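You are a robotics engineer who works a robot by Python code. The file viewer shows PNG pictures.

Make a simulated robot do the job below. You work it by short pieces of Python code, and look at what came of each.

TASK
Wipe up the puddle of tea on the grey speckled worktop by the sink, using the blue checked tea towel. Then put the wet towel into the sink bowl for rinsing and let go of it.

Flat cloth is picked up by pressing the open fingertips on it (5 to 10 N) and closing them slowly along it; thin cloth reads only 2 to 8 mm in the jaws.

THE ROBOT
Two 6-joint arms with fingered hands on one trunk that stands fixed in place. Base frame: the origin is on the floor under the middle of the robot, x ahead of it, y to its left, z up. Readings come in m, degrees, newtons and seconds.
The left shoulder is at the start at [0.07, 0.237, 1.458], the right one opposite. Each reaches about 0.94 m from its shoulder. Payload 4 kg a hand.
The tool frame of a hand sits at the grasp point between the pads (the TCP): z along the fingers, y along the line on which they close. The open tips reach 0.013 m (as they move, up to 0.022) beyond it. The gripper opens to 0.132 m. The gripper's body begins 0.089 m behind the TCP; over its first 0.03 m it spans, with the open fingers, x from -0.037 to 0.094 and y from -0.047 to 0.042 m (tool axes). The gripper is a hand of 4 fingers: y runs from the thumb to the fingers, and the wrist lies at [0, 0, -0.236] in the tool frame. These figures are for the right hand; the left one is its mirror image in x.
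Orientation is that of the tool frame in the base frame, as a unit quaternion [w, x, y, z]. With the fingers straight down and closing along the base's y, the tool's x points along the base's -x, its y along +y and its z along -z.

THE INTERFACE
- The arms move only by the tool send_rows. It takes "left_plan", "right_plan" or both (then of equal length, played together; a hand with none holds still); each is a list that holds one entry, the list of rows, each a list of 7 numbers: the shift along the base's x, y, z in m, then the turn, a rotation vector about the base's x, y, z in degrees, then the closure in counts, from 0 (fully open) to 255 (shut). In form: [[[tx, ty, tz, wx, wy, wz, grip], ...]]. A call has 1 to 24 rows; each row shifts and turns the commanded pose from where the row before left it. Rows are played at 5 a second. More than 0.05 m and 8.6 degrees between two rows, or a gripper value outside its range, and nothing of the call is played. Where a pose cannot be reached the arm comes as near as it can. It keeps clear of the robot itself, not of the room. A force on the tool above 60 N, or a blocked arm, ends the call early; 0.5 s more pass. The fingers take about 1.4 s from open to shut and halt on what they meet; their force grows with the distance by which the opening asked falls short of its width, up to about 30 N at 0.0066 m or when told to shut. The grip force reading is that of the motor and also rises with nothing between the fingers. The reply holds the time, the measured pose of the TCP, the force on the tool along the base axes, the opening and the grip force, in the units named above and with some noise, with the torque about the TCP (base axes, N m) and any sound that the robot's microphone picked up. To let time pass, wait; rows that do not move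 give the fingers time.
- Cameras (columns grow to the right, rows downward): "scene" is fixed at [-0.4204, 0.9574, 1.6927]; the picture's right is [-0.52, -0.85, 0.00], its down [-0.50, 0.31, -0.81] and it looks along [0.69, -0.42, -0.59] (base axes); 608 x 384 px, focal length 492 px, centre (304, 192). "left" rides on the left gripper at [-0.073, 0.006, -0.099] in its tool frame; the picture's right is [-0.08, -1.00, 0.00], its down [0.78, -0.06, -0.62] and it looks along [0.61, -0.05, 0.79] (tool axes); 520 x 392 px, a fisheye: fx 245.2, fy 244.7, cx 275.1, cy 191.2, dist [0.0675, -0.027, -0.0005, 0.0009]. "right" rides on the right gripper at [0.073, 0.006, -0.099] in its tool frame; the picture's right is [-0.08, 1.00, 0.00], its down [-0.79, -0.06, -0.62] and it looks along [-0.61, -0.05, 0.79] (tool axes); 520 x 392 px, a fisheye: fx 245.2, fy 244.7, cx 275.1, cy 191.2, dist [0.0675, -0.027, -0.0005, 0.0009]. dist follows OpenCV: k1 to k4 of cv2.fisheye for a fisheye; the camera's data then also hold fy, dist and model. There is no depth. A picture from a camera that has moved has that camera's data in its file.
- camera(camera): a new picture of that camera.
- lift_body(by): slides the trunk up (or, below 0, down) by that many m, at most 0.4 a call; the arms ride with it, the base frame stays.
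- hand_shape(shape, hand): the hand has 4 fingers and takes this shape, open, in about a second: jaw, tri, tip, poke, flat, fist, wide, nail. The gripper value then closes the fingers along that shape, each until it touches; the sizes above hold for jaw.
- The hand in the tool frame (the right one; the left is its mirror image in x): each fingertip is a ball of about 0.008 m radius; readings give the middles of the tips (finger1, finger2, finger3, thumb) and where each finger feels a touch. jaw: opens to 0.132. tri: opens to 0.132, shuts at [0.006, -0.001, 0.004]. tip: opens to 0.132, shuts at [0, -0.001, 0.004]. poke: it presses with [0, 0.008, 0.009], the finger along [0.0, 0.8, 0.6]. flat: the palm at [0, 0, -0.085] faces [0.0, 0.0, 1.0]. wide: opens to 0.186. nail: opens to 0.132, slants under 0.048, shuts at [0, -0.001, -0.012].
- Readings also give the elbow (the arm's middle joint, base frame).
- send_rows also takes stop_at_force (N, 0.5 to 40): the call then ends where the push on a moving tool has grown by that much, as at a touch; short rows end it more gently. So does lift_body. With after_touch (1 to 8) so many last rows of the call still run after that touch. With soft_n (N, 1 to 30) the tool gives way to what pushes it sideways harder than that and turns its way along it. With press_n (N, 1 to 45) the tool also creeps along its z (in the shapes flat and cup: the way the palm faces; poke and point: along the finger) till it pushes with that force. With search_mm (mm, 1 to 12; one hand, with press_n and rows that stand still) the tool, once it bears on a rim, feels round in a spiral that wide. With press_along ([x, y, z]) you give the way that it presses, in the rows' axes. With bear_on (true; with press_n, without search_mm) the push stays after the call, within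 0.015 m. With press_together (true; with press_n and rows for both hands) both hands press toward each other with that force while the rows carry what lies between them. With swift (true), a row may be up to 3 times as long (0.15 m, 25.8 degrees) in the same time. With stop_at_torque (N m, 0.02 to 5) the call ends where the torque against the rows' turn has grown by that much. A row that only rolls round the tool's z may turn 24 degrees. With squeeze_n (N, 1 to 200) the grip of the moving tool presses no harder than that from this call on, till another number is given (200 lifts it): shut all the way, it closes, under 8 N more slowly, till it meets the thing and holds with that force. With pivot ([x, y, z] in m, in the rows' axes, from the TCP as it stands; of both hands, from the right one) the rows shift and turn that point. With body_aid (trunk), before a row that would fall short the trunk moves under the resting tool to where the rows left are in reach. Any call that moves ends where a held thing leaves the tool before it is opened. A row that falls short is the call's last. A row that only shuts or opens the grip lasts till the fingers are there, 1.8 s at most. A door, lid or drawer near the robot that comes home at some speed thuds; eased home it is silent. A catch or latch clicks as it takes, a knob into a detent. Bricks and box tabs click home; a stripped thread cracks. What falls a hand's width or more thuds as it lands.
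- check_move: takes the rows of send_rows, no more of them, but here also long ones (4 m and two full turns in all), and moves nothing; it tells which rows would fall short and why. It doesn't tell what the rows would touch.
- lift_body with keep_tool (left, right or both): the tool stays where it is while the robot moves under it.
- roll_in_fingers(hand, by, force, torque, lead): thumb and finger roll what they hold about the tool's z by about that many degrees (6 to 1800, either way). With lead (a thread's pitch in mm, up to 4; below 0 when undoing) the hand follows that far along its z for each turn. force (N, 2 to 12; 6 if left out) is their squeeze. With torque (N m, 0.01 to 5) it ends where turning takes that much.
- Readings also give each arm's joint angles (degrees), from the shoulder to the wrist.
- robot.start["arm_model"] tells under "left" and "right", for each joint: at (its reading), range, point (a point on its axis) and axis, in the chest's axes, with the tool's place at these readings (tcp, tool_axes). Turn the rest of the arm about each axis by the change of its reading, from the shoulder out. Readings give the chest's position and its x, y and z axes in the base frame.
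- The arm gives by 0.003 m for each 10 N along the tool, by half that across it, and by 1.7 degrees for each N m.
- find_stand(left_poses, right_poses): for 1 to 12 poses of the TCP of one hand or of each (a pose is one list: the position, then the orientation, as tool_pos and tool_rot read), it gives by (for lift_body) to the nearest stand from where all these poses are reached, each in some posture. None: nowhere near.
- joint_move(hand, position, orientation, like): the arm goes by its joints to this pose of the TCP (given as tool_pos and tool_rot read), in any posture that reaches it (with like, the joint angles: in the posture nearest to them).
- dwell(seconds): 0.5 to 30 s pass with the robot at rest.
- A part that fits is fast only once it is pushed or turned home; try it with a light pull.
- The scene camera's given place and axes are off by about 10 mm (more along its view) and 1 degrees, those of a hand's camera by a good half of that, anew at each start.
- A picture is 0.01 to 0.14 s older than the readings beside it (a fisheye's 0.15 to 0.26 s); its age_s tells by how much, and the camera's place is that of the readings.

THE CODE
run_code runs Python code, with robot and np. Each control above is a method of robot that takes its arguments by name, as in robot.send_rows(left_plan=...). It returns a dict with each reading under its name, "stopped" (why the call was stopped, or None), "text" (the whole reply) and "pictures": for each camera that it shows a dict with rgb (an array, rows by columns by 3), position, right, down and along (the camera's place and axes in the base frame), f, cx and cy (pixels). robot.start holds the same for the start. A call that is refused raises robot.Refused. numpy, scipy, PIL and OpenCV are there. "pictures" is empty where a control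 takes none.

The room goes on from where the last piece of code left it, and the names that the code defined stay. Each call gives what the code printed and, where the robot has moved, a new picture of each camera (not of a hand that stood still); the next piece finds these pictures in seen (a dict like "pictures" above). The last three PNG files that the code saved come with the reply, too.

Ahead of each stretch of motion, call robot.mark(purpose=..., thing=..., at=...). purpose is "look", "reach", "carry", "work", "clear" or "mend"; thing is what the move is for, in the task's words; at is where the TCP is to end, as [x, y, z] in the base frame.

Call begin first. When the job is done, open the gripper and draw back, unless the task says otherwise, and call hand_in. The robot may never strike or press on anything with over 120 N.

Request:
begin()

```text
The code runs in /workdir/runs/start0.
t: 0.0
left_tool_pos: [0.4179, 0.5427, 1.0864]
left_tool_rot: [0.0, 0.0, 1.0, 0.0]
left_contact_force: [0.0, 1.2, 1.1]
left_moment: [0.0, 0.03, -0.06]
left_opening: 0.1318
left_grip_force: 0.0
left_shape: jaw
left_fingertips: [[-0.0233, 0.0744, 0.0053], [-0.0001, 0.0743, 0.0048], [0.0229, 0.0737, 0.0054], [-0.0005, -0.0755, 0.0042]]
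left_joint angles: [-15.8, 83.6, 0.0, 103.9, -100.1, 76.2, -75.8]
left_elbow: [0.0897, 0.5912, 1.4066]
right_tool_pos: [0.348, -0.2358, 0.9723]
right_tool_rot: [0.0, 0.0, 1.0, 0.0]
right_contact_force: [0.6, -0.1, 0.2]
right_moment: [0.02, -0.01, 0.01]
right_opening: 0.132
right_grip_force: 0.1
right_shape: jaw
right_fingertips: [[0.0224, 0.0744, 0.0049], [0.0004, 0.0739, 0.0051], [-0.0227, 0.0742, 0.005], [-0.0002, -0.0749, 0.0047]]
right_joint angles: [-12.7, 0.0, 0.0, 126.3, 0.0, -113.6, -90.0]
right_elbow: [0.0195, -0.2384, 1.0973]
trunk travel left (down, up): [-0.94, 0.0]
chest position: [0.0007, -0.0011, 1.4583]
chest axes: [[1.0, 0.0, -0.0002], [0.0, 1.0, -0.0001], [0.0002, 0.0001, 1.0]]
at 0 s; pictures: scene, right, left
```

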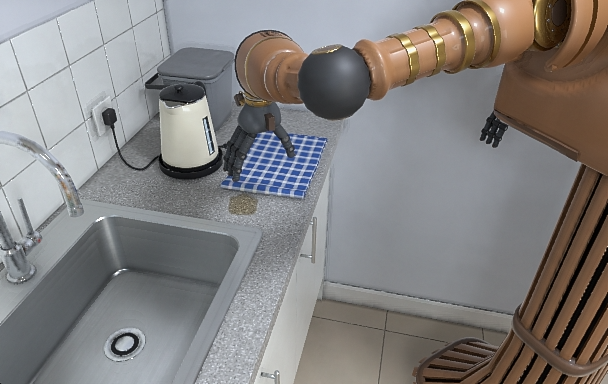

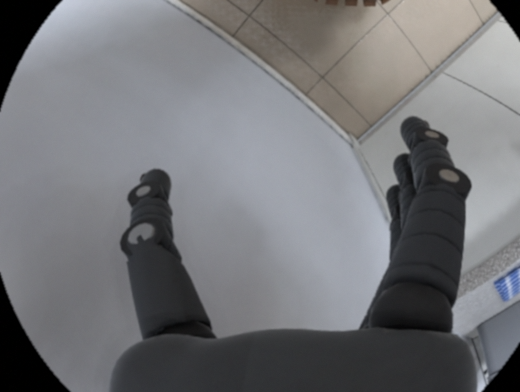

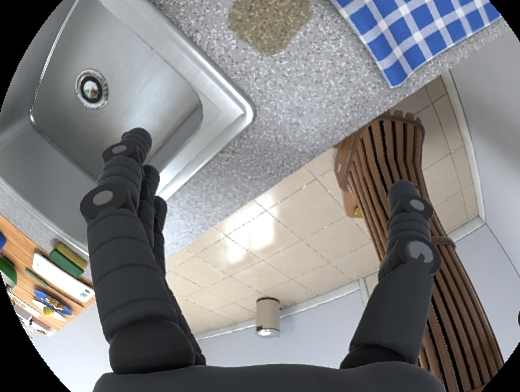

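```python
from PIL import Image
import cv2, json
print(robot.start.keys())
P=robot.start['pictures']
for k,v in P.items():
    print(k,{a:(b if a!='rgb' else b.shape) for a,b in v.items()})
def up(p,name,s=3,box=None):
    im=Image.fromarray(np.asarray(p['rgb']).astype(np.uint8))
    if box: im=im.crop(box)
    im.resize((int(im.width*s),int(im.height*s)),Image.BICUBIC).save(name)
up(P['scene'],'s.png',2.5)
up(P['left'],'l.png',2.5)
print(robot.start['arm_model'])
print(robot.start['text'])
```

```text
dict_keys(['stopped', 'text', 't', 'left_tool_pos', 'left_tool_rot', 'left_contact_force', 'left_moment', 'left_opening', 'left_grip_force', 'left_shape', 'left_fingertips', 'left_joint angles', 'left_elbow', 'right_tool_pos', 'right_tool_rot', 'right_contact_force', 'right_moment', 'right_opening', 'right_grip_force', 'right_shape', 'right_fingertips', 'right_joint angles', 'right_elbow', 'trunk travel left (down, up)', 'chest position', 'chest axes', 'pictures', 'arm_model'])
scene {'position': array([-0.4204,  0.9574,  1.6927]), 'right': array([-0.519 , -0.8548,  0.    ]), 'down': array([-0.5044,  0.3063, -0.8073]), 'along': array([ 0.69  , -0.419 , -0.5902]), 'f': 491.7, 'cx': 304.0, 'cy': 192.0, 'age_s': 0.118, 'rgb': (384, 608, 3)}
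right {'position': array([ 0.2752, -0.2304,  1.0716]), 'right': array([7.680e-02, 9.971e-01, 1.000e-04]), 'down': array([ 0.7847, -0.0605,  0.6169]), 'along': array([ 0.615 , -0.0473, -0.7871]), 'f': 245.2, 'cx': 275.1, 'cy': 191.2, 'fy': 244.7, 'dist': array([ 0.0675, -0.027 , -0.0005,  0.0009]), 'model': 'fisheye', 'age_s': 0.219, 'rgb': (392, 520, 3)}
left {'position': array([0.4898, 0.5467, 1.1858]), 'right': array([ 7.620e-02, -9.971e-01, -8.000e-04]), 'down': array([-0.7849, -0.0605,  0.6166]), 'along': array([-0.6148, -0.0464, -0.7872]), 'f': 245.2, 'cx': 275.1, 'cy': 191.2, 'fy': 244.7, 'dist': array([ 0.0675, -0.027 , -0.0005,  0.0009]), 'model': 'fisheye', 'age_s': 0.199, 'rgb': (392, 520, 3)}
{'left': {'at': [-15.79, 83.56, 0.0, 103.89, -100.08, 76.22, -75.79], 'range': [[-66.0, 170.0], [-23.0, 147.0], [0.0, 0.0], [2.0, 144.0], [-164.0, 164.0], [-115.0, 115.0], [-172.0, 172.0]], 'point': [[0.0697, 0.1636, 0.0003], [0.0697, 0.2366, 0.0003], [0.0664, 0.3434, -0.0113], [0.0888, 0.5927, -0.0469], [0.1981, 0.5968, -0.0782], [0.4168, 0.5414, -0.1335], [0.4168, 0.5414, -0.1885]], 'axis': [[0.0, -1.0, -0.0001], [0.9623, 0.0, -0.2718], [0.0, 0.0, 0.0], [-0.2701, -0.1121, -0.9563], [-0.9415, 0.2385, 0.238], [0.2456, 0.9694, 0.0001], [-0.0002, -0.0001, 1.0]], 'slides': [False, False, False, False, False, False, False], 'tcp': [0.4168, 0.5414, -0.3698], 'tool_axes': [[-1.0, 0.0001, -0.0002], [0.0001, 1.0, 0.0001], [0.0002, 0.0001, -1.0]]}, 'right': {'at': [-12.65, 0.01, 0.0, 126.28, 0.0, -113.63, -89.99], 'range': [[-66.0, 170.0], [-23.0, 147.0], [0.0, 0.0], [2.0, 144.0], [-164.0, 164.0], [-115.0, 115.0], [-172.0, 172.0]], 'point': [[0.0697, -0.1639, 0.0002], [0.0697, -0.2369, 0.0002], [0.0461, -0.2369, -0.1047], [0.0218, -0.2369, -0.3563], [0.1344, -0.2369, -0.3411], [0.3472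, -0.2369, -0.248], [0.3472, -0.2369, -0.303]], 'axis': [[0.0, -1.0, -0.0001], [-0.9758, 0.0, 0.2188], [0.0, 0.0, 0.0], [0.0, -1.0, 0.0], [0.9161, 0.0, 0.401], [0.0, -1.0, 0.0], [0.0002, 0.0, -1.0]], 'slides': [False, False, False, False, False, False, False], 'tcp': [0.3473, -0.2369, -0.4843], 'tool_axes': [[-1.0, 0.0001, -0.0002], [0.0001, 1.0, 0.0], [0.0002, 0.0, -1.0]]}}
t: 0.0
left_tool_pos: [0.4179, 0.5427, 1.0864]
left_tool_rot: [0.0, 0.0, 1.0, 0.0]
left_contact_force: [0.0, 1.2, 1.1]
left_moment: [0.0, 0.03, -0.06]
left_opening: 0.1318
left_grip_force: 0.0
left_shape: jaw
left_fingertips: [[-0.0233, 0.0744, 0.0053], [-0.0001, 0.0743, 0.0048], [0.0229, 0.0737, 0.0054], [-0.0005, -0.0755, 0.0042]]
left_joint angles: [-15.8, 83.6, 0.0, 103.9, -100.1, 76.2, -75.8]
left_elbow: [0.0897, 0.5912, 1.4066]
right_tool_pos: [0.348, -0.2358, 0.9723]
right_tool_rot: [0.0, 0.0, 1.0, 0.0]
right_contact_force: [0.6, -0.1, 0.2]
right_moment: [0.02, -0.01, 0.01]
right_opening: 0.132
right_grip_force: 0.1
right_shape: jaw
right_fingertips: [[0.0224, 0.0744, 0.0049], [0.0004, 0.0739, 0.0051], [-0.0227, 0.0742, 0.005], [-0.0002, -0.0749, 0.0047]]
right_joint angles: [-12.7, 0.0, 0.0, 126.3, 0.0, -113.6, -90.0]
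right_elbow: [0.0195, -0.2384, 1.0973]
trunk travel left (down, up): [-0.94, 0.0]
chest position: [0.0007, -0.0011, 1.4583]
chest axes: [[1.0, 0.0, -0.0002], [0.0, 1.0, -0.0001], [0.0002, 0.0001, 1.0]]
at 0 s; pictures: s.png, l.png
```

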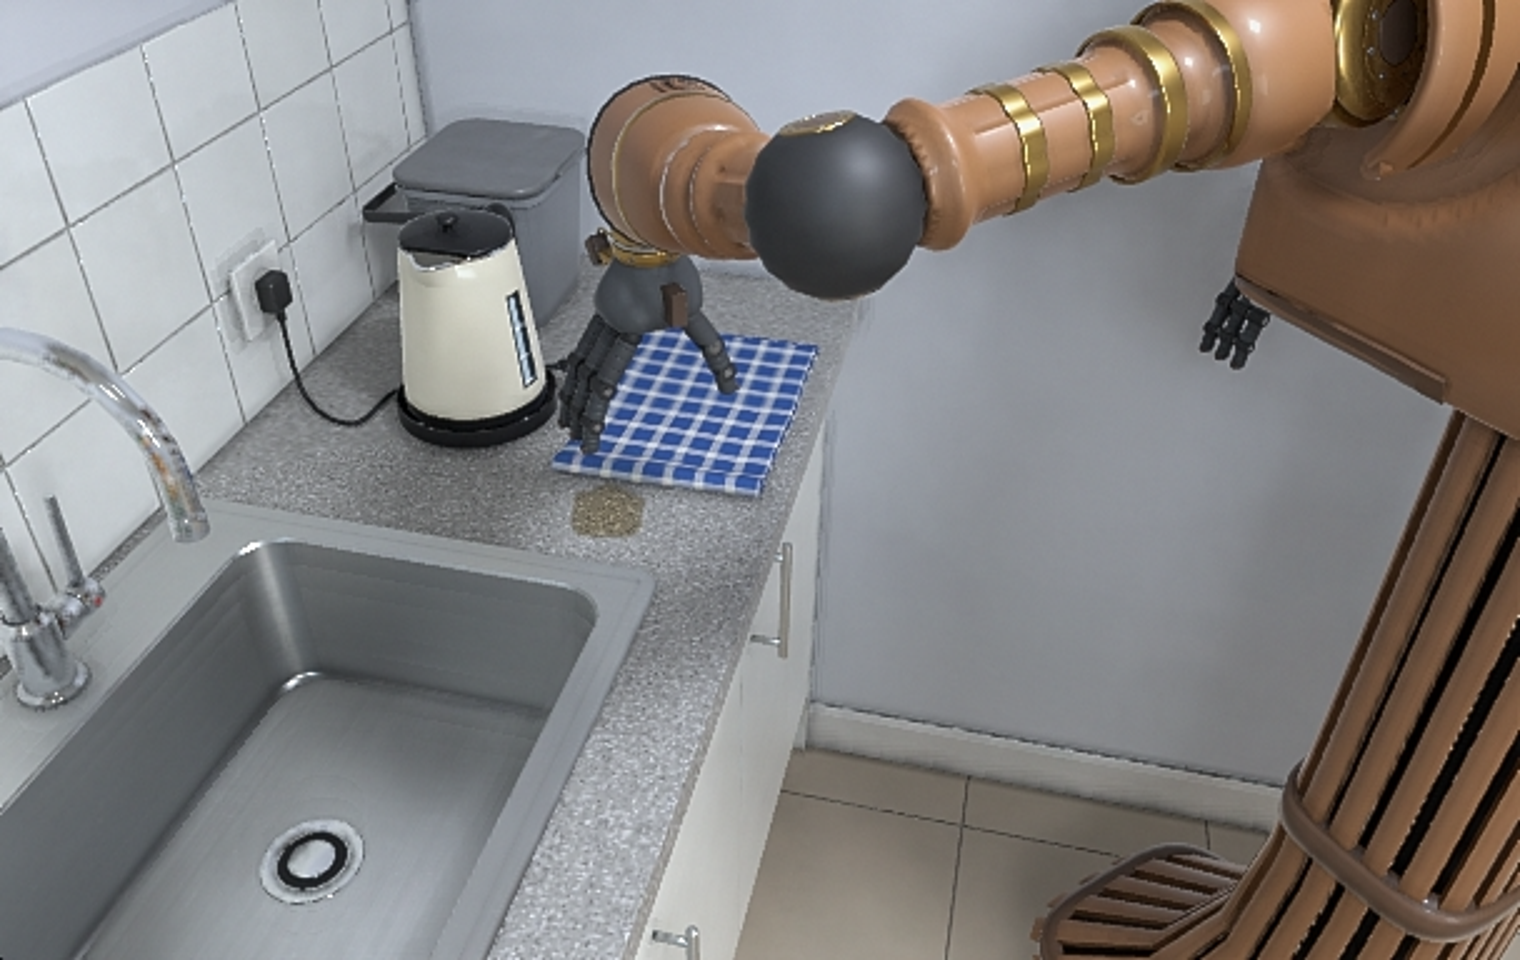

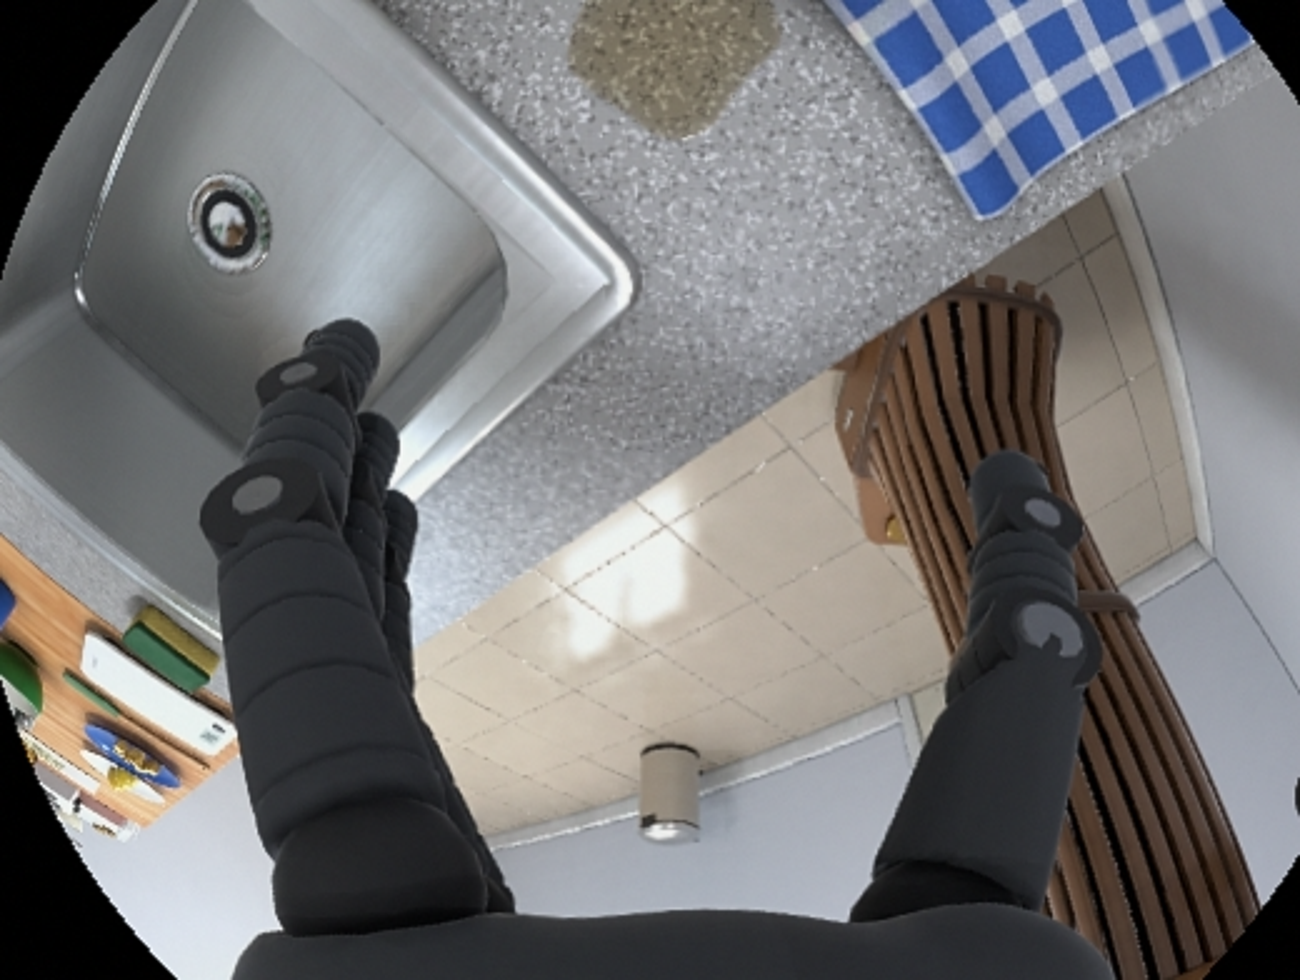

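```python
def ray(p,u,v):
    if p.get('model')=='fisheye':
        K=np.array([[p['f'],0,p['cx']],[0,p['fy'],p['cy']],[0,0,1.]])
        x=(u-p['cx'])/p['f']; y=(v-p['cy'])/p['fy']
        td=np.hypot(x,y); k=p['dist']; t=td
        for _ in range(30):
            f=t*(1+k[0]*t**2+k[1]*t**4+k[2]*t**6+k[3]*t**8)-td
            df=1+3*k[0]*t**2+5*k[1]*t**4+7*k[2]*t**6+9*k[3]*t**8
            t-=f/df
        d=np.array([np.sin(t)*x/max(td,1e-9),np.sin(t)*y/max(td,1e-9),np.cos(t)])
    else:
        d=np.array([(u-p['cx'])/p['f'],(v-p['cy'])/p['f'],1.])
    w=d[0]*np.array(p['right'])+d[1]*np.array(p['down'])+d[2]*np.array(p['along'])
    return np.array(p['position']),w/np.linalg.norm(w)
def proj(p,X):
    X=np.atleast_2d(X)-np.array(p['position'])
    x=X@np.array(p['right']);y=X@np.array(p['down']);z=X@np.array(p['along'])
    if p.get('model')=='fisheye':
        r=np.hypot(x,y);t=np.arctan2(r,z);k=p['dist']
        td=t*(1+k[0]*t**2+k[1]*t**4+k[2]*t**6+k[3]*t**8)
        return np.stack([p['cx']+p['f']*td*x/np.maximum(r,1e-9),p['cy']+p['fy']*td*y/np.maximum(r,1e-9)],1)
    return np.stack([p['cx']+p['f']*x/z,p['cy']+p['f']*y/z],1)
def onz(p,u,v,z):
    o,d=ray(p,u,v); return o+d*(z-o[2])/d[2]
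def tri(rs):
    A=np.zeros((3,3));b=np.zeros(3)
    for o,d in rs:
        M=np.eye(3)-np.outer(d,d);A+=M;b+=M@o
    X=np.linalg.solve(A,b)
    return X,[np.linalg.norm(np.cross(X-o,d)) for o,d in rs]
S=P['scene'];L=P['left']
def c(a): return (a[0]/2.5-0.5+0.2,a[1]/2.5-0.5+0.2)
for n,a,b in [('towel corner',(760,492),(983,218)),('sink corner',(652,575),(638,280)),('drain',(312,860),(228,222))]:
    print(n,tri([ray(S,*c(a)),ray(L,*c(b))]))
for z in (0.88,0.9,0.92):
    print(z)
    for n,a in [('t1',(760,492)),('t2',(553,466)),('t3',(818,346)),('t4',(648,330)),('pud',(608,511)),('sc',(652,575)),('kettle',(478,410)),('edge1',(857,318)),('edge2',(640,950))]:
        print(' ',n,onz(S,*c(a),z).round(3))
    for n,a in [('t1',(983,218)),('pud',(675,40)),('sc',(638,280)),('edge',(420,640)),('edge',(975,275))]:
        print('  L',n,onz(L,*c(a),z).round(3))
```

```text
towel corner (array([0.44666104, 0.42621996, 0.93922092]), [np.float64(0.005882006853723634), np.float64(0.005882006853723757)])
sink corner (array([0.39902149, 0.57099248, 0.92384461]), [np.float64(0.009552005297646453), np.float64(0.00955200529764642)])
drain (array([0.38869352, 0.93488887, 0.74134963]), [np.float64(0.012116453209170819), np.float64(0.01211645320917105)])
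0.88
  t1 [0.512 0.392 0.88 ]
  t2 [0.677 0.568 0.88 ]
  t3 [0.748 0.16  0.88 ]
  t4 [0.902 0.332 0.88 ]
  pud [0.568 0.551 0.88 ]
  sc [0.449 0.559 0.88 ]
  kettle [0.833 0.599 0.88 ]
  edge1 [0.784 0.072 0.88 ]
  edge2 [0.076 0.76  0.88 ]
  L t1 [0.435 0.389 0.88 ]
  L pud [0.5   0.554 0.88 ]
  L sc [0.38  0.565 0.88 ]
  L edge [0.053 0.75  0.88 ]
  L edge [0.403 0.385 0.88 ]
0.9
  t1 [0.489 0.406 0.9  ]
  t2 [0.65  0.578 0.9  ]
  t3 [0.719 0.179 0.9  ]
  t4 [0.87  0.347 0.9  ]
  pud [0.544 0.561 0.9  ]
  sc [0.427 0.569 0.9  ]
  kettle [0.802 0.607 0.9  ]
  edge1 [0.754 0.094 0.9  ]
  edge2 [0.064 0.765 0.9  ]
  L t1 [0.438 0.399 0.9  ]
  L pud [0.499 0.553 0.9  ]
  L sc [0.387 0.564 0.9  ]
  L edge [0.082 0.737 0.9  ]
  L edge [0.409 0.395 0.9  ]
0.92
  t1 [0.466 0.42  0.92 ]
  t2 [0.623 0.587 0.92 ]
  t3 [0.69  0.199 0.92 ]
  t4 [0.837 0.363 0.92 ]
  pud [0.52  0.571 0.92 ]
  sc [0.406 0.578 0.92 ]
  kettle [0.771 0.616 0.92 ]
  edge1 [0.725 0.116 0.92 ]
  edge2 [0.051 0.77  0.92 ]
  L t1 [0.442 0.41  0.92 ]
  L pud [0.498 0.553 0.92 ]
  L sc [0.394 0.562 0.92 ]
  L edge [0.11  0.724 0.92 ]
  L edge [0.414 0.406 0.92 ]
at 0 s; pictures: none, as the robot has not moved
```

```python
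from scipy.spatial.transform import Rotation as Rot
from PIL import ImageDraw
def Rm(q): return Rot.from_quat([q[1],q[2],q[3],q[0]]).as_matrix()
def tips(r,h='left'):
    return np.array(r[h+'_tool_pos'])+np.array(r[h+'_fingertips'])@Rm(r[h+'_tool_rot']).T
def avgpic(cam,n=6):
    ps=[robot.camera(camera=cam)['pictures'][cam] for _ in range(n)]
    p=dict(ps[-1]); p['rgb']=np.mean([q['rgb'].astype(float) for q in ps],0); return p
def show(p,name,box,s,pts=None):
    im=Image.fromarray(np.clip(p['rgb'],0,255).astype(np.uint8)).crop(box)
    im=im.resize((int(im.width*s),int(im.height*s)),Image.BICUBIC)
    d=ImageDraw.Draw(im)
    if pts is not None:
        for u,v in proj(p,pts):
            x=(u+0.5-box[0])*s;y=(v+0.5-box[1])*s
            d.ellipse([x-3,y-3,x+3,y+3],outline='red')
    im.save(name)
S0=avgpic('scene');L0=avgpic('left')
show(S0,'a.png',(190,100,350,240),8,tips(robot.start))
show(S0,'b.png',(460,95,530,165),10,tips(robot.start,'right'))
show(L0,'c.png',(0,0,520,392),2.5,tips(robot.start))
print(proj(S0,tips(robot.start)),proj(S0,tips(robot.start,'right')))
```

```text
[[234.01828838 171.81345348]
 [238.47801141 176.63148339]
 [243.27998161 181.89858403]
 [296.99097277 157.46563373]] [[502.26160849 145.52008065]
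 [496.32043628 142.20466342]
 [490.04750638 138.78148662]
 [530.12997774 129.04390401]]
at 0 s; pictures: a.png, b.png, c.png
```

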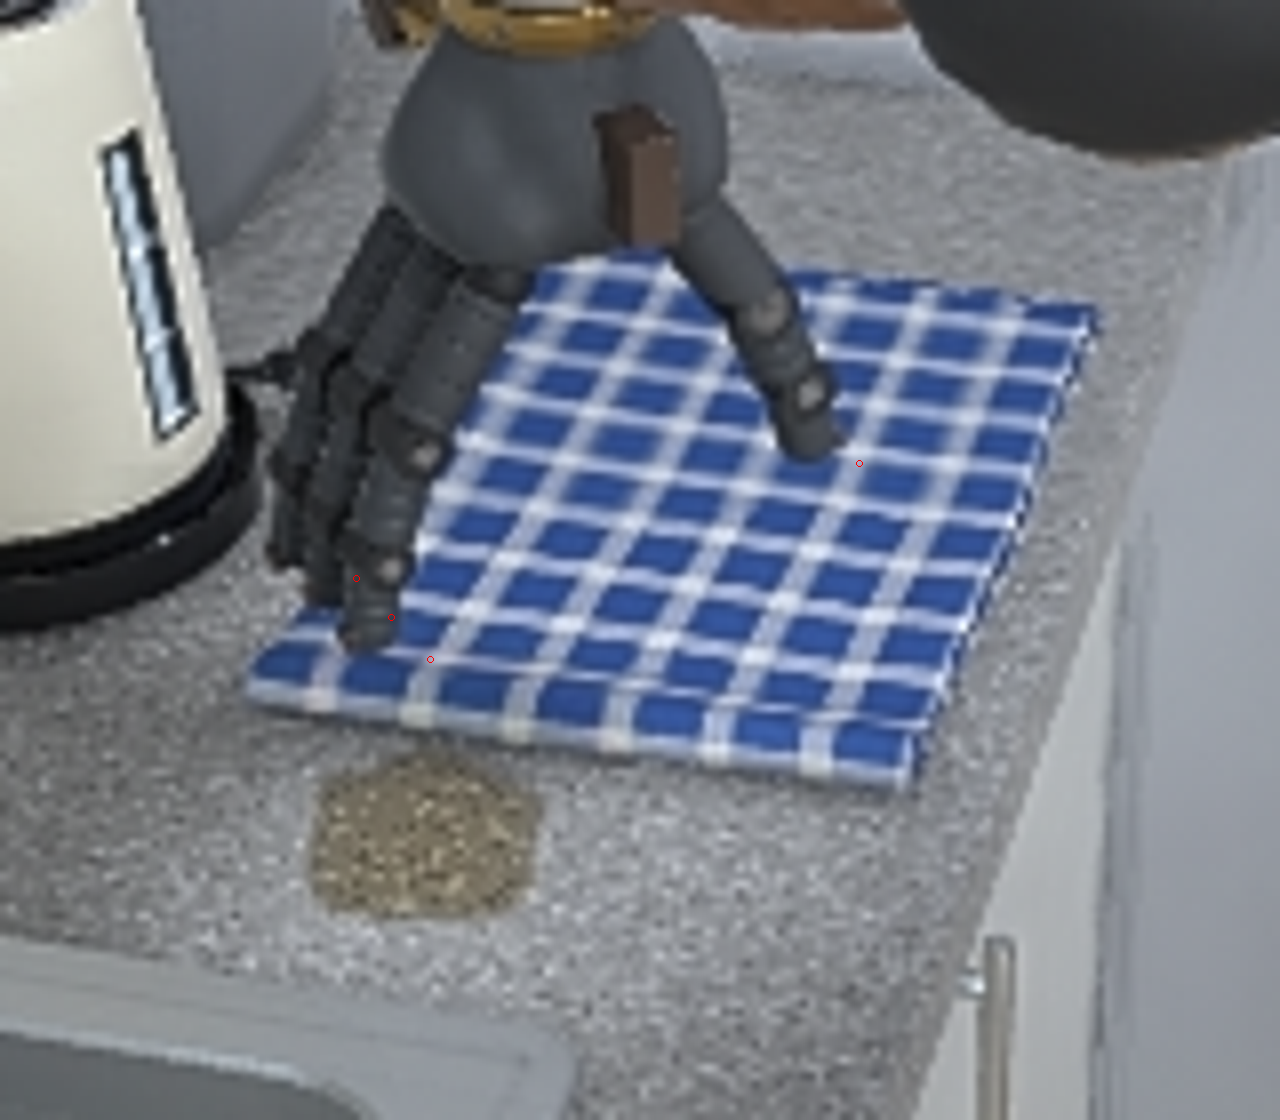

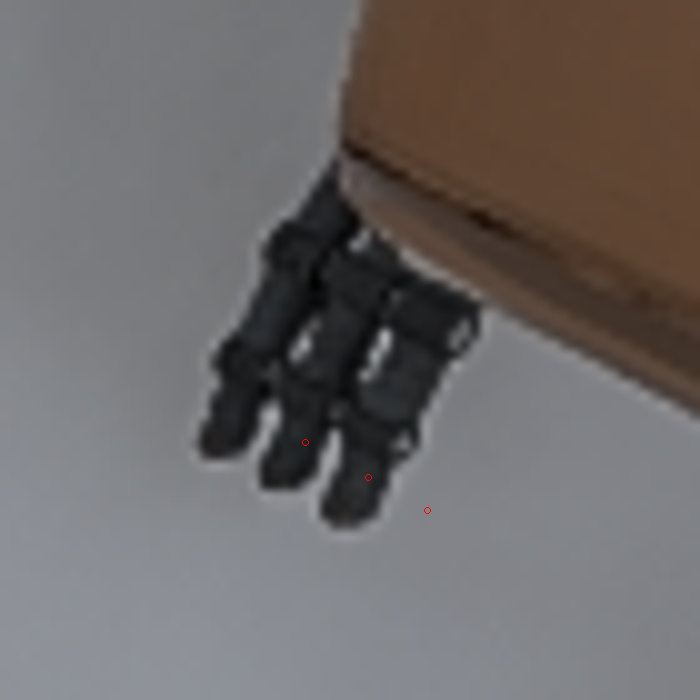

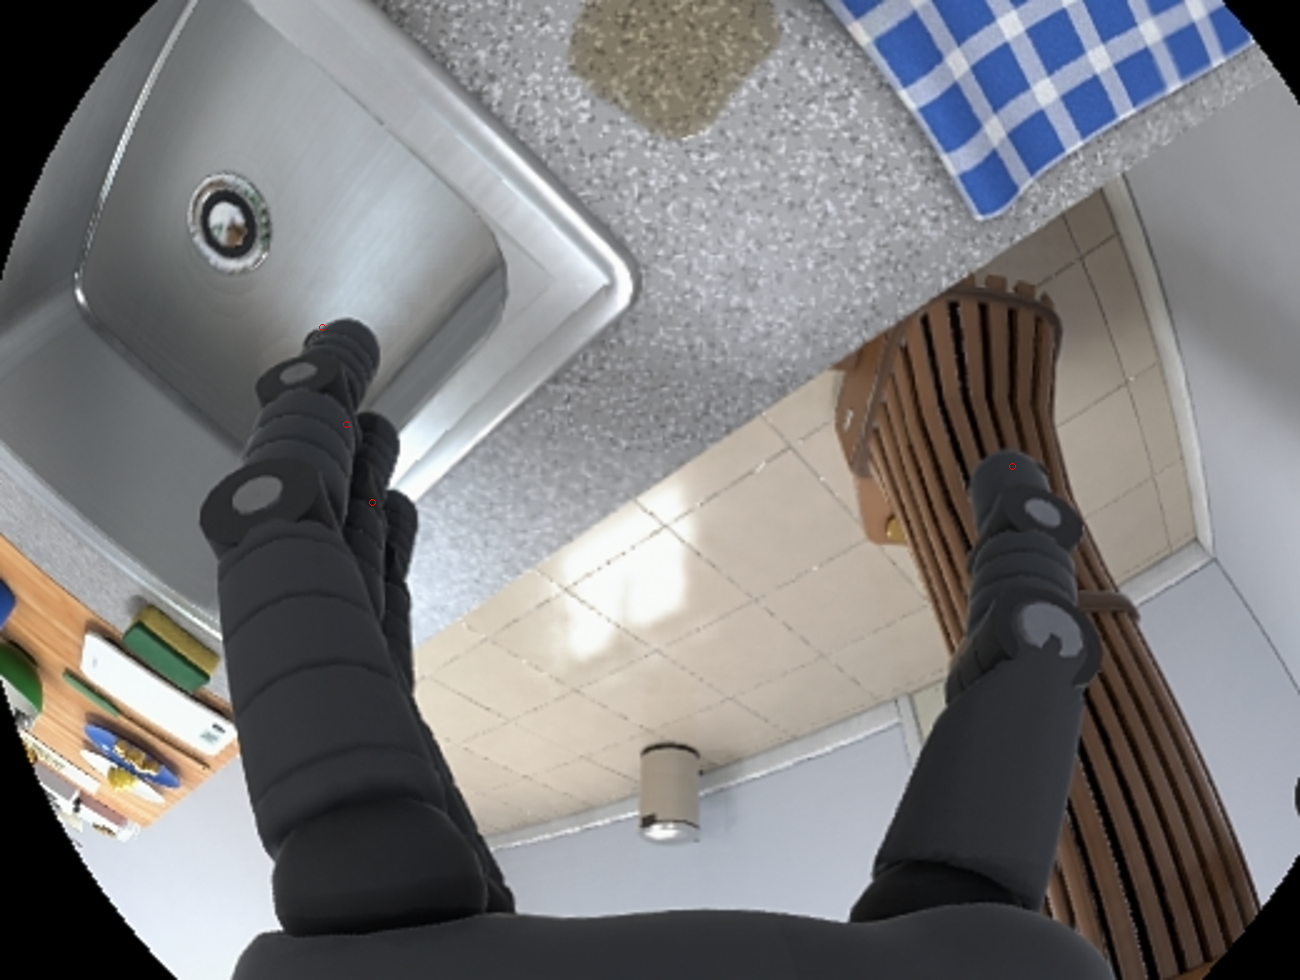

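```python
def fix(p):
    q=dict(p);q['cx']=p['cx']-7.5;q['cy']=p['cy']-1.0;return q
Sc=fix(S0)
for n,a,b in [('towel corner',(760,490),(983,218)),('sink corner',(652,575),(638,280)),('drain',(312,860),(228,222))]:
    print(n,tri([ray(Sc,*c(a)),ray(L0,*c(b))]))
z=0.92
pts={}
for n,a in [('t1',(760,492)),('t2',(553,466)),('t3',(818,346)),('t4',(648,330)),('pud',(608,511)),('pudL',(572,515)),('pudR',(644,508)),('pudT',(610,485)),('pudB',(605,537)),('sc',(652,575)),('kettle',(478,405)),('kettle front',(478,446)),('kettle R',(557,400)),('edge1',(857,318)),('edge2',(640,950)),('bowl FR',(603,592)),('bowl BR',(255,535)),('bowl F',(432,958)),('bowl B',(0,812)),('tap',(50,685)),('wall1',(200,470)),('wall2',(395,285))]:
    pts[n]=onz(Sc,*c(a),z);print(' ',n,pts[n].round(3))
e=pts['edge2']-pts['edge1'];e/=np.linalg.norm(e);nn=np.array([e[1],-e[0],0]);print(e,nn)
O=pts['edge1']
for n,v in pts.items(): print(n,round(v@e,3),round(v@nn,3))
# top-down views
def ortho(p,z,name=None,e0=-0.55,e1=0.75,n0=0.5,n1=1.25,res=0.001):
    E,N=np.meshgrid(np.arange(e1,e0,-res),np.arange(n1,n0,-res))
    X=E[...,None]*e+N[...,None]*nn+np.array([0,0,z])
    uv=proj(p,X.reshape(-1,3)).reshape(*E.shape,2).astype(np.float32)
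    im=cv2.remap(np.clip(p['rgb'],0,255).astype(np.uint8),uv[...,0],uv[...,1],cv2.INTER_CUBIC)
    im=Image.fromarray(im);d=ImageDraw.Draw(im)
    for a in np.arange(np.ceil(e0*10)/10,e1,0.1):
        x=(e1-a)/res;d.line([x,0,x,12],fill='red');d.text((x+2,12),'%.1f'%a,fill='red')
        for b in np.arange(np.ceil(n0*10)/10,n1,0.1):
            y=(n1-b)/res;d.line([x-4,y,x+4,y],fill='red');d.line([x,y-4,x,y+4],fill='red')
    for b in np.arange(np.ceil(n0*10)/10,n1,0.1):
        y=(n1-b)/res;d.text((2,y),'%.1f'%b,fill='red')
    if name: im.save(name)
    return im
ortho(Sc,0.92,'a.png');ortho(L0,0.92,'b.png')
show(L0,'c.png',(320,0,520,110),7)
```

```text
towel corner (array([0.4433763 , 0.41277872, 0.92982949]), [np.float64(0.001824433864822344), np.float64(0.001824433864822459)])
sink corner (array([0.39395494, 0.563249  , 0.91899016]), [np.float64(0.0008911614722531757), np.float64(0.0008911614722532052)])
drain (array([0.38508639, 0.9265128 , 0.74078231]), [np.float64(0.004021742790671692), np.float64(0.004021742790671699)])
  t1 [0.452 0.405 0.92 ]
  t2 [0.608 0.572 0.92 ]
  t3 [0.673 0.182 0.92 ]
  t4 [0.819 0.345 0.92 ]
  pud [0.506 0.556 0.92 ]
  pudL [0.519 0.591 0.92 ]
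  pudR [0.491 0.522 0.92 ]
  pudT [0.545 0.534 0.92 ]
  pudB [0.469 0.578 0.92 ]
  sc [0.393 0.565 0.92 ]
  kettle [0.765 0.596 0.92 ]
  kettle front [0.686 0.627 0.92 ]
  kettle R [0.727 0.513 0.92 ]
  edge1 [0.706 0.099 0.92 ]
  edge2 [0.043 0.759 0.92 ]
  bowl FR [0.395 0.616 0.92 ]
  bowl BR [0.654 0.876 0.92 ]
  bowl F [0.112 0.886 0.92 ]
  bowl B [0.407 1.129 0.92 ]
  tap [0.535 1.078 0.92 ]
  wall1 [0.798 0.899 0.92 ]
  wall2 [1.107 0.581 0.92 ]
[-0.70865329  0.70555689  0.        ] [0.70555689 0.70865329 0.        ]
t1 -0.034 0.606
t2 -0.028 0.834
t3 -0.348 0.604
t4 -0.337 0.822
pud 0.034 0.751
pudL 0.049 0.785
pudR 0.02 0.716
pudT -0.009 0.763
pudB 0.075 0.74
sc 0.12 0.678
kettle -0.122 0.962
kettle front -0.044 0.928
kettle R -0.153 0.877
edge1 -0.431 0.568
edge2 0.506 0.568
bowl FR 0.154 0.715
bowl BR 0.155 1.082
bowl F 0.545 0.707
bowl B 0.509 1.087
tap 0.382 1.141
wall1 0.069 1.2
wall2 -0.375 1.193
at 0 s; pictures: a.png, b.png, c.png
```

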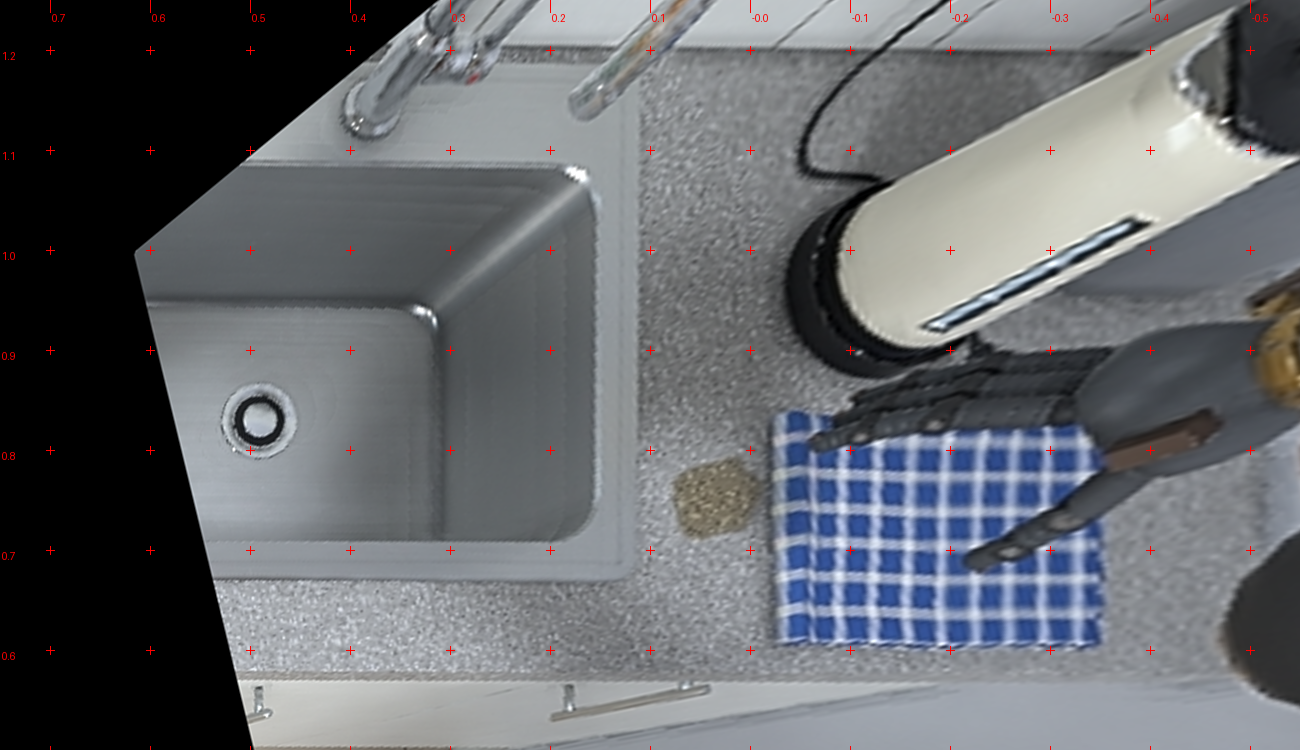

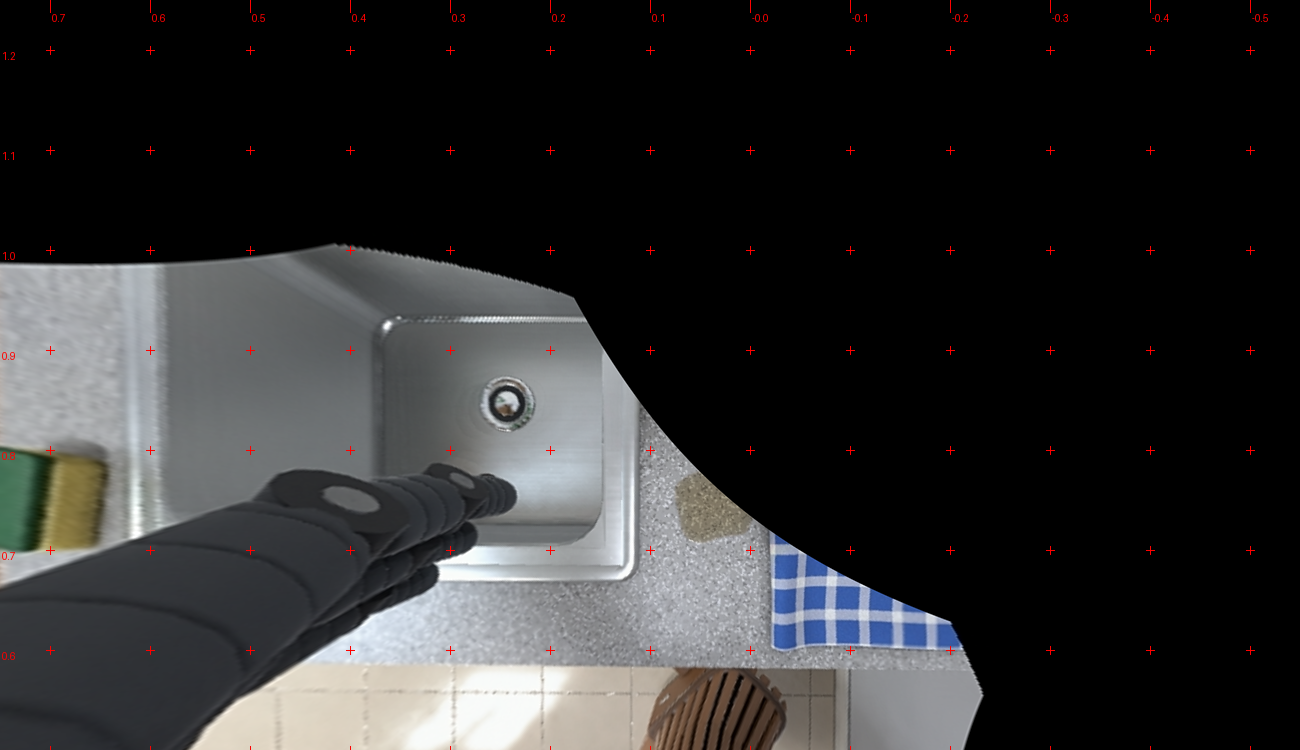

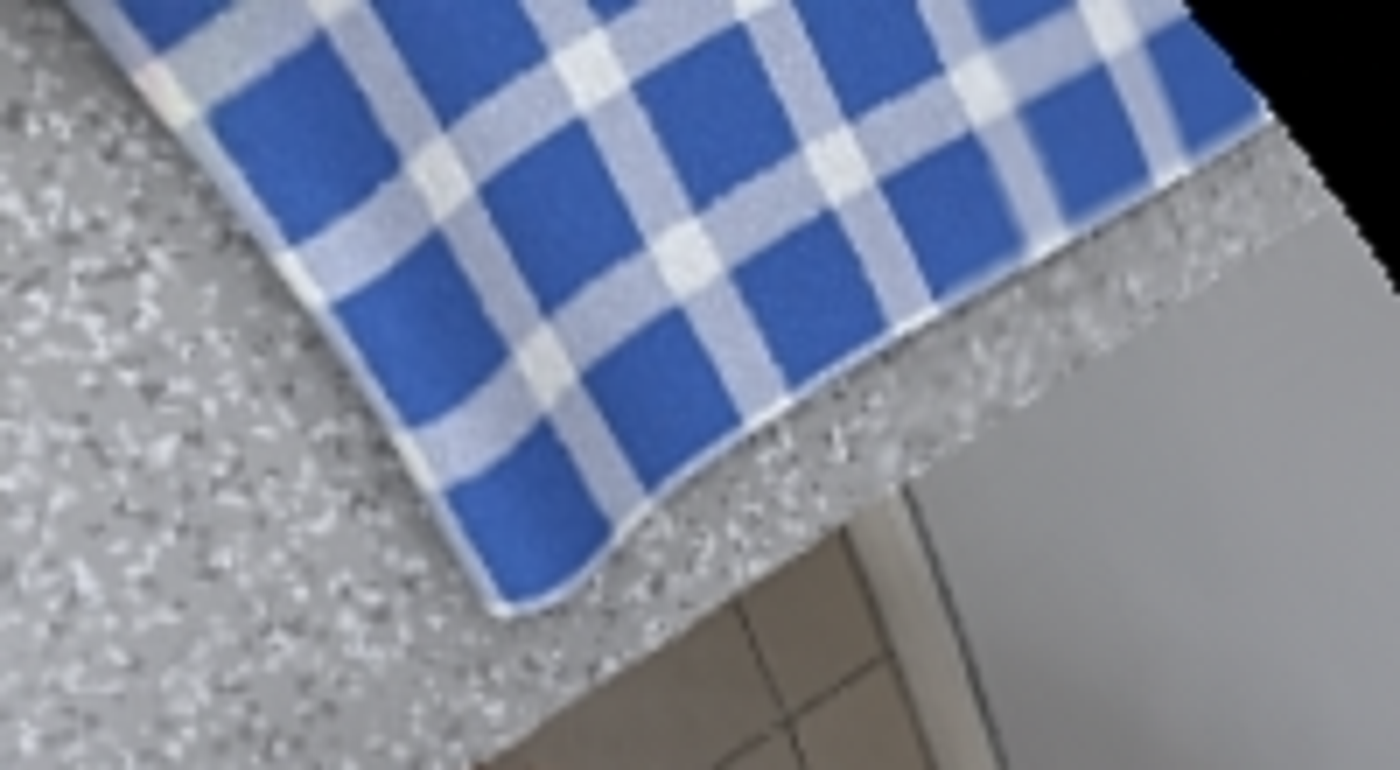

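```python
def W(a,b,z): return a*e+b*nn+np.array([0,0,z])
def EN(X): X=np.array(X);return np.array([X@e,X@nn,X[2]]).round(4)
for nme,a in [('spout end',(190,535)),('arc',(100,380)),('arc top',(10,340))]:
    o,d=ray(Sc,*c(a)); t=(0.38-o@e)/(d@e); print(nme,EN(o+t*d))
R0=Rm([0,0,1,0])
def Ryaw(y,tilt=None):
    R=Rot.from_euler('z',y,degrees=True).as_matrix()@R0
    if tilt is not None: R=Rot.from_rotvec(tilt,degrees=True).as_matrix()@R
    return R
def Q(R):
    q=Rot.from_matrix(R).as_quat();return [q[3],q[0],q[1],q[2]]
def longrows(p,R,way,g=0):
    rows=[]
    for p2,R2 in way:
        rows.append([*(p2-p),*Rot.from_matrix(R2@R.T).as_rotvec(degrees=True),g]);p,R=p2,R2
    return [[ [float(x) for x in r] for r in rows]]
p0=np.array(robot.start['left_tool_pos'])
print(EN(p0))
for y in (-45,45):
    way=[(W(-0.11,0.72,0.99),Ryaw(y)),(W(-0.11,0.72,0.93),Ryaw(y)),(W(-0.05,0.74,1.02),Ryaw(y)),(W(0.035,0.75,0.93),Ryaw(y)),(W(0.07,0.79,0.93),Ryaw(y)),(W(0.1,0.78,1.2),Ryaw(y)),(W(0.15,0.78,1.35),Ryaw(y)),(W(0.3,0.82,1.35),Ryaw(y)),(W(0.3,0.82,1.1),Ryaw(y)),(W(0.3,0.82,0.95),Ryaw(y)),(W(0.3,0.82,0.85),Ryaw(y))]
    r=robot.check_move(left_plan=longrows(p0,R0,way));print(y,r['text'])
```

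```text
spout end [0.38   0.9457 1.122 ]
arc [0.38   0.9762 1.2518]
arc top [0.38   1.0383 1.2747]
[0.0868 0.6794 1.0864]
-45 left hand would fall short: row 7, 8, 9, 10, 11 (row 7: joint 5 at its end (1 is at the shoulder); short by 0.08 m and 0.0 degrees; the last pose is in reach with the trunk moved by -0.2 m; with body_aid the robot looks for a place from which the rows are in reach)
left fingertips at the last pose, as now bent (base frame): [[0.434, 0.828, 0.846], [0.417, 0.844, 0.846], [0.401, 0.86, 0.846], [0.311, 0.738, 0.847]]
45 left hand would fall short: row 7, 8, 9, 10, 11 (row 7: joint 5 at its end (1 is at the shoulder); short by 0.08 m and 0.0 degrees; the last pose is in reach with the trunk moved by -0.2 m; with body_aid the robot looks for a place from which the rows are in reach)
left fingertips at the last pose, as now bent (base frame): [[0.329, 0.86, 0.846], [0.313, 0.844, 0.846], [0.297, 0.828, 0.846], [0.419, 0.738, 0.847]]
at 0 s; pictures: scene
```

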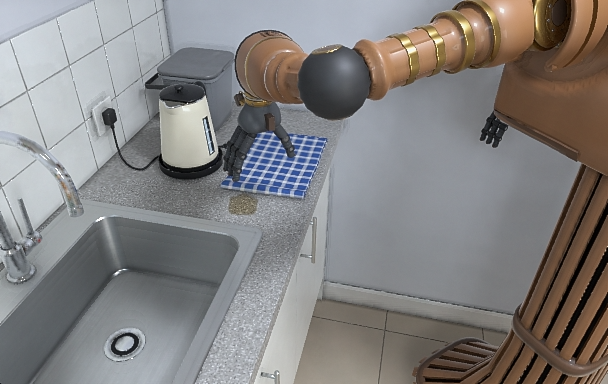

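```python
from scipy.interpolate import CubicSpline
from scipy.spatial.transform import Slerp
def pose(r): return np.array(r['left_tool_pos']),Rm(r['left_tool_rot'])
def path(way,n,g,ease=True):
    ps=np.array([w[0] for w in way]);Rs=Rot.from_matrix(np.array([w[1] for w in way]))
    seg=np.linalg.norm(np.diff(ps,axis=0),axis=1)+1e-6
    s=np.r_[0,np.cumsum(seg)];s/=s[-1]
    cs=CubicSpline(s,ps,bc_type='natural');sl=Slerp(s,Rs)
    t=np.linspace(0,1,n+1)
    if ease: t=0.35*t+0.65*(3*t**2-2*t**3)
    t=np.clip(t,0,1)
    X=cs(t);RR=sl(t)
    gs=np.broadcast_to(g,(n,))
    rows=[[*(X[i+1]-X[i]),*(RR[i+1]*RR[i].inv()).as_rotvec(degrees=True),gs[i]] for i in range(n)]
    rows=[[float(x) for x in r] for r in rows]
    a=np.array(rows);print('max step',np.linalg.norm(a[:,:3],axis=1).max().round(3),np.linalg.norm(a[:,3:6],axis=1).max().round(1))
    return rows
def brief(r):
    print('t',r['t'],'stop',r['stopped'],'EN',EN(r['left_tool_pos']),'rot',r['left_tool_rot'],'F',r['left_contact_force'],'open',r['left_opening'],'gf',r['left_grip_force'],'j',r['left_joint angles'])
RG=Ryaw(-45)
G=W(-0.11,0.722,0.96)
rows=path([(p0,R0),(W(-0.04,0.71,1.04),Ryaw(-30)),(G,RG)],10,0)
print(robot.check_move(left_plan=[rows])['text'])
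robot.mark(purpose='reach',thing='blue checked tea towel',at=[float(x) for x in W(-0.11,0.722,0.935)])
r=robot.send_rows(left_plan=[rows]);brief(r)
```

```text
max step 0.031 7.0
every row is in reach
left fingertips at the last pose, as now bent (base frame): [[0.655, 0.469, 0.956], [0.639, 0.485, 0.956], [0.623, 0.501, 0.956], [0.533, 0.379, 0.957]]
t 2.6 stop None EN [-0.1108  0.7197  0.96  ] rot [0.0, 0.383, 0.924, -0.001] F [-0.4, 0.4, 0.0] open 0.1319 gf 0.1 j [27.2, 22.8, 0.0, 69.6, -159.6, 98.2, -142.9]
at 3 s; pictures: scene, left
```

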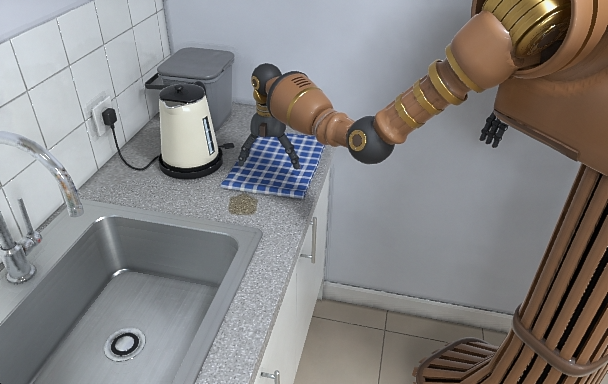

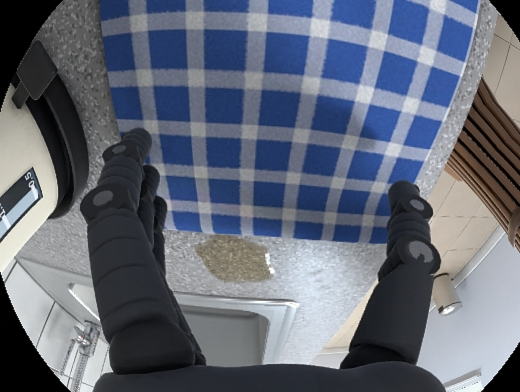

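```python
L1=avgpic('left',4);S1=fix(avgpic('scene',4))
ortho(L1,0.92,'a.png',e0=-0.4,e1=0.3,n0=0.5,n1=1.05,res=0.0006)
show(S1,'b.png',(140,50,400,250),5,tips(r))
print(tri([ray(L1,234,256),ray(Sc,*c((608,511)))]))
print(r['text'])
```

```text
(array([0.51661784, 0.54887603, 0.90884063]), [np.float64(0.002528921662756949), np.float64(0.0025289216627570497)])
t: 2.6
left_tool_pos: [0.5863, 0.4318, 0.96]
left_tool_rot: [0.0, 0.383, 0.924, -0.001]
left_contact_force: [-0.4, 0.4, 0.0]
left_moment: [-0.01, -0.02, -0.03]
left_opening: 0.1319
left_grip_force: 0.1
left_shape: jaw
left_fingertips: [[-0.0233, 0.0744, 0.0053], [-0.0001, 0.0743, 0.0048], [0.0229, 0.0737, 0.0054], [-0.0005, -0.0755, 0.0042]]
left_joint angles: [27.2, 22.8, 0.0, 69.6, -159.6, 98.2, -142.9]
left_elbow: [0.2504, 0.3738, 1.1768]
right_tool_pos: [0.3482, -0.2359, 0.9719]
right_tool_rot: [0.0, 0.0, 1.0, 0.0]
right_contact_force: [0.5, -0.6, 0.4]
right_moment: [0.0, 0.0, 0.0]
right_opening: 0.132
right_grip_force: 0.0
right_shape: jaw
right_fingertips: [[0.0224, 0.0744, 0.0049], [0.0004, 0.0739, 0.0051], [-0.0227, 0.0742, 0.005], [-0.0002, -0.0749, 0.0047]]
right_joint angles: [-12.6, 0.0, 0.0, 126.2, 0.0, -113.6, -90.0]
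right_elbow: [0.0195, -0.2384, 1.0973]
left joints allow a turn about the tool's z of: [30.0, -310.0]
trunk travel left (down, up): [-0.94, 0.0]
chest position: [0.0008, -0.0013, 1.4583]
chest axes: [[1.0, 0.0001, -0.0002], [-0.0001, 1.0, 0.0], [0.0002, 0.0, 1.0]]
at 3 s; pictures: a.png, b.png
```

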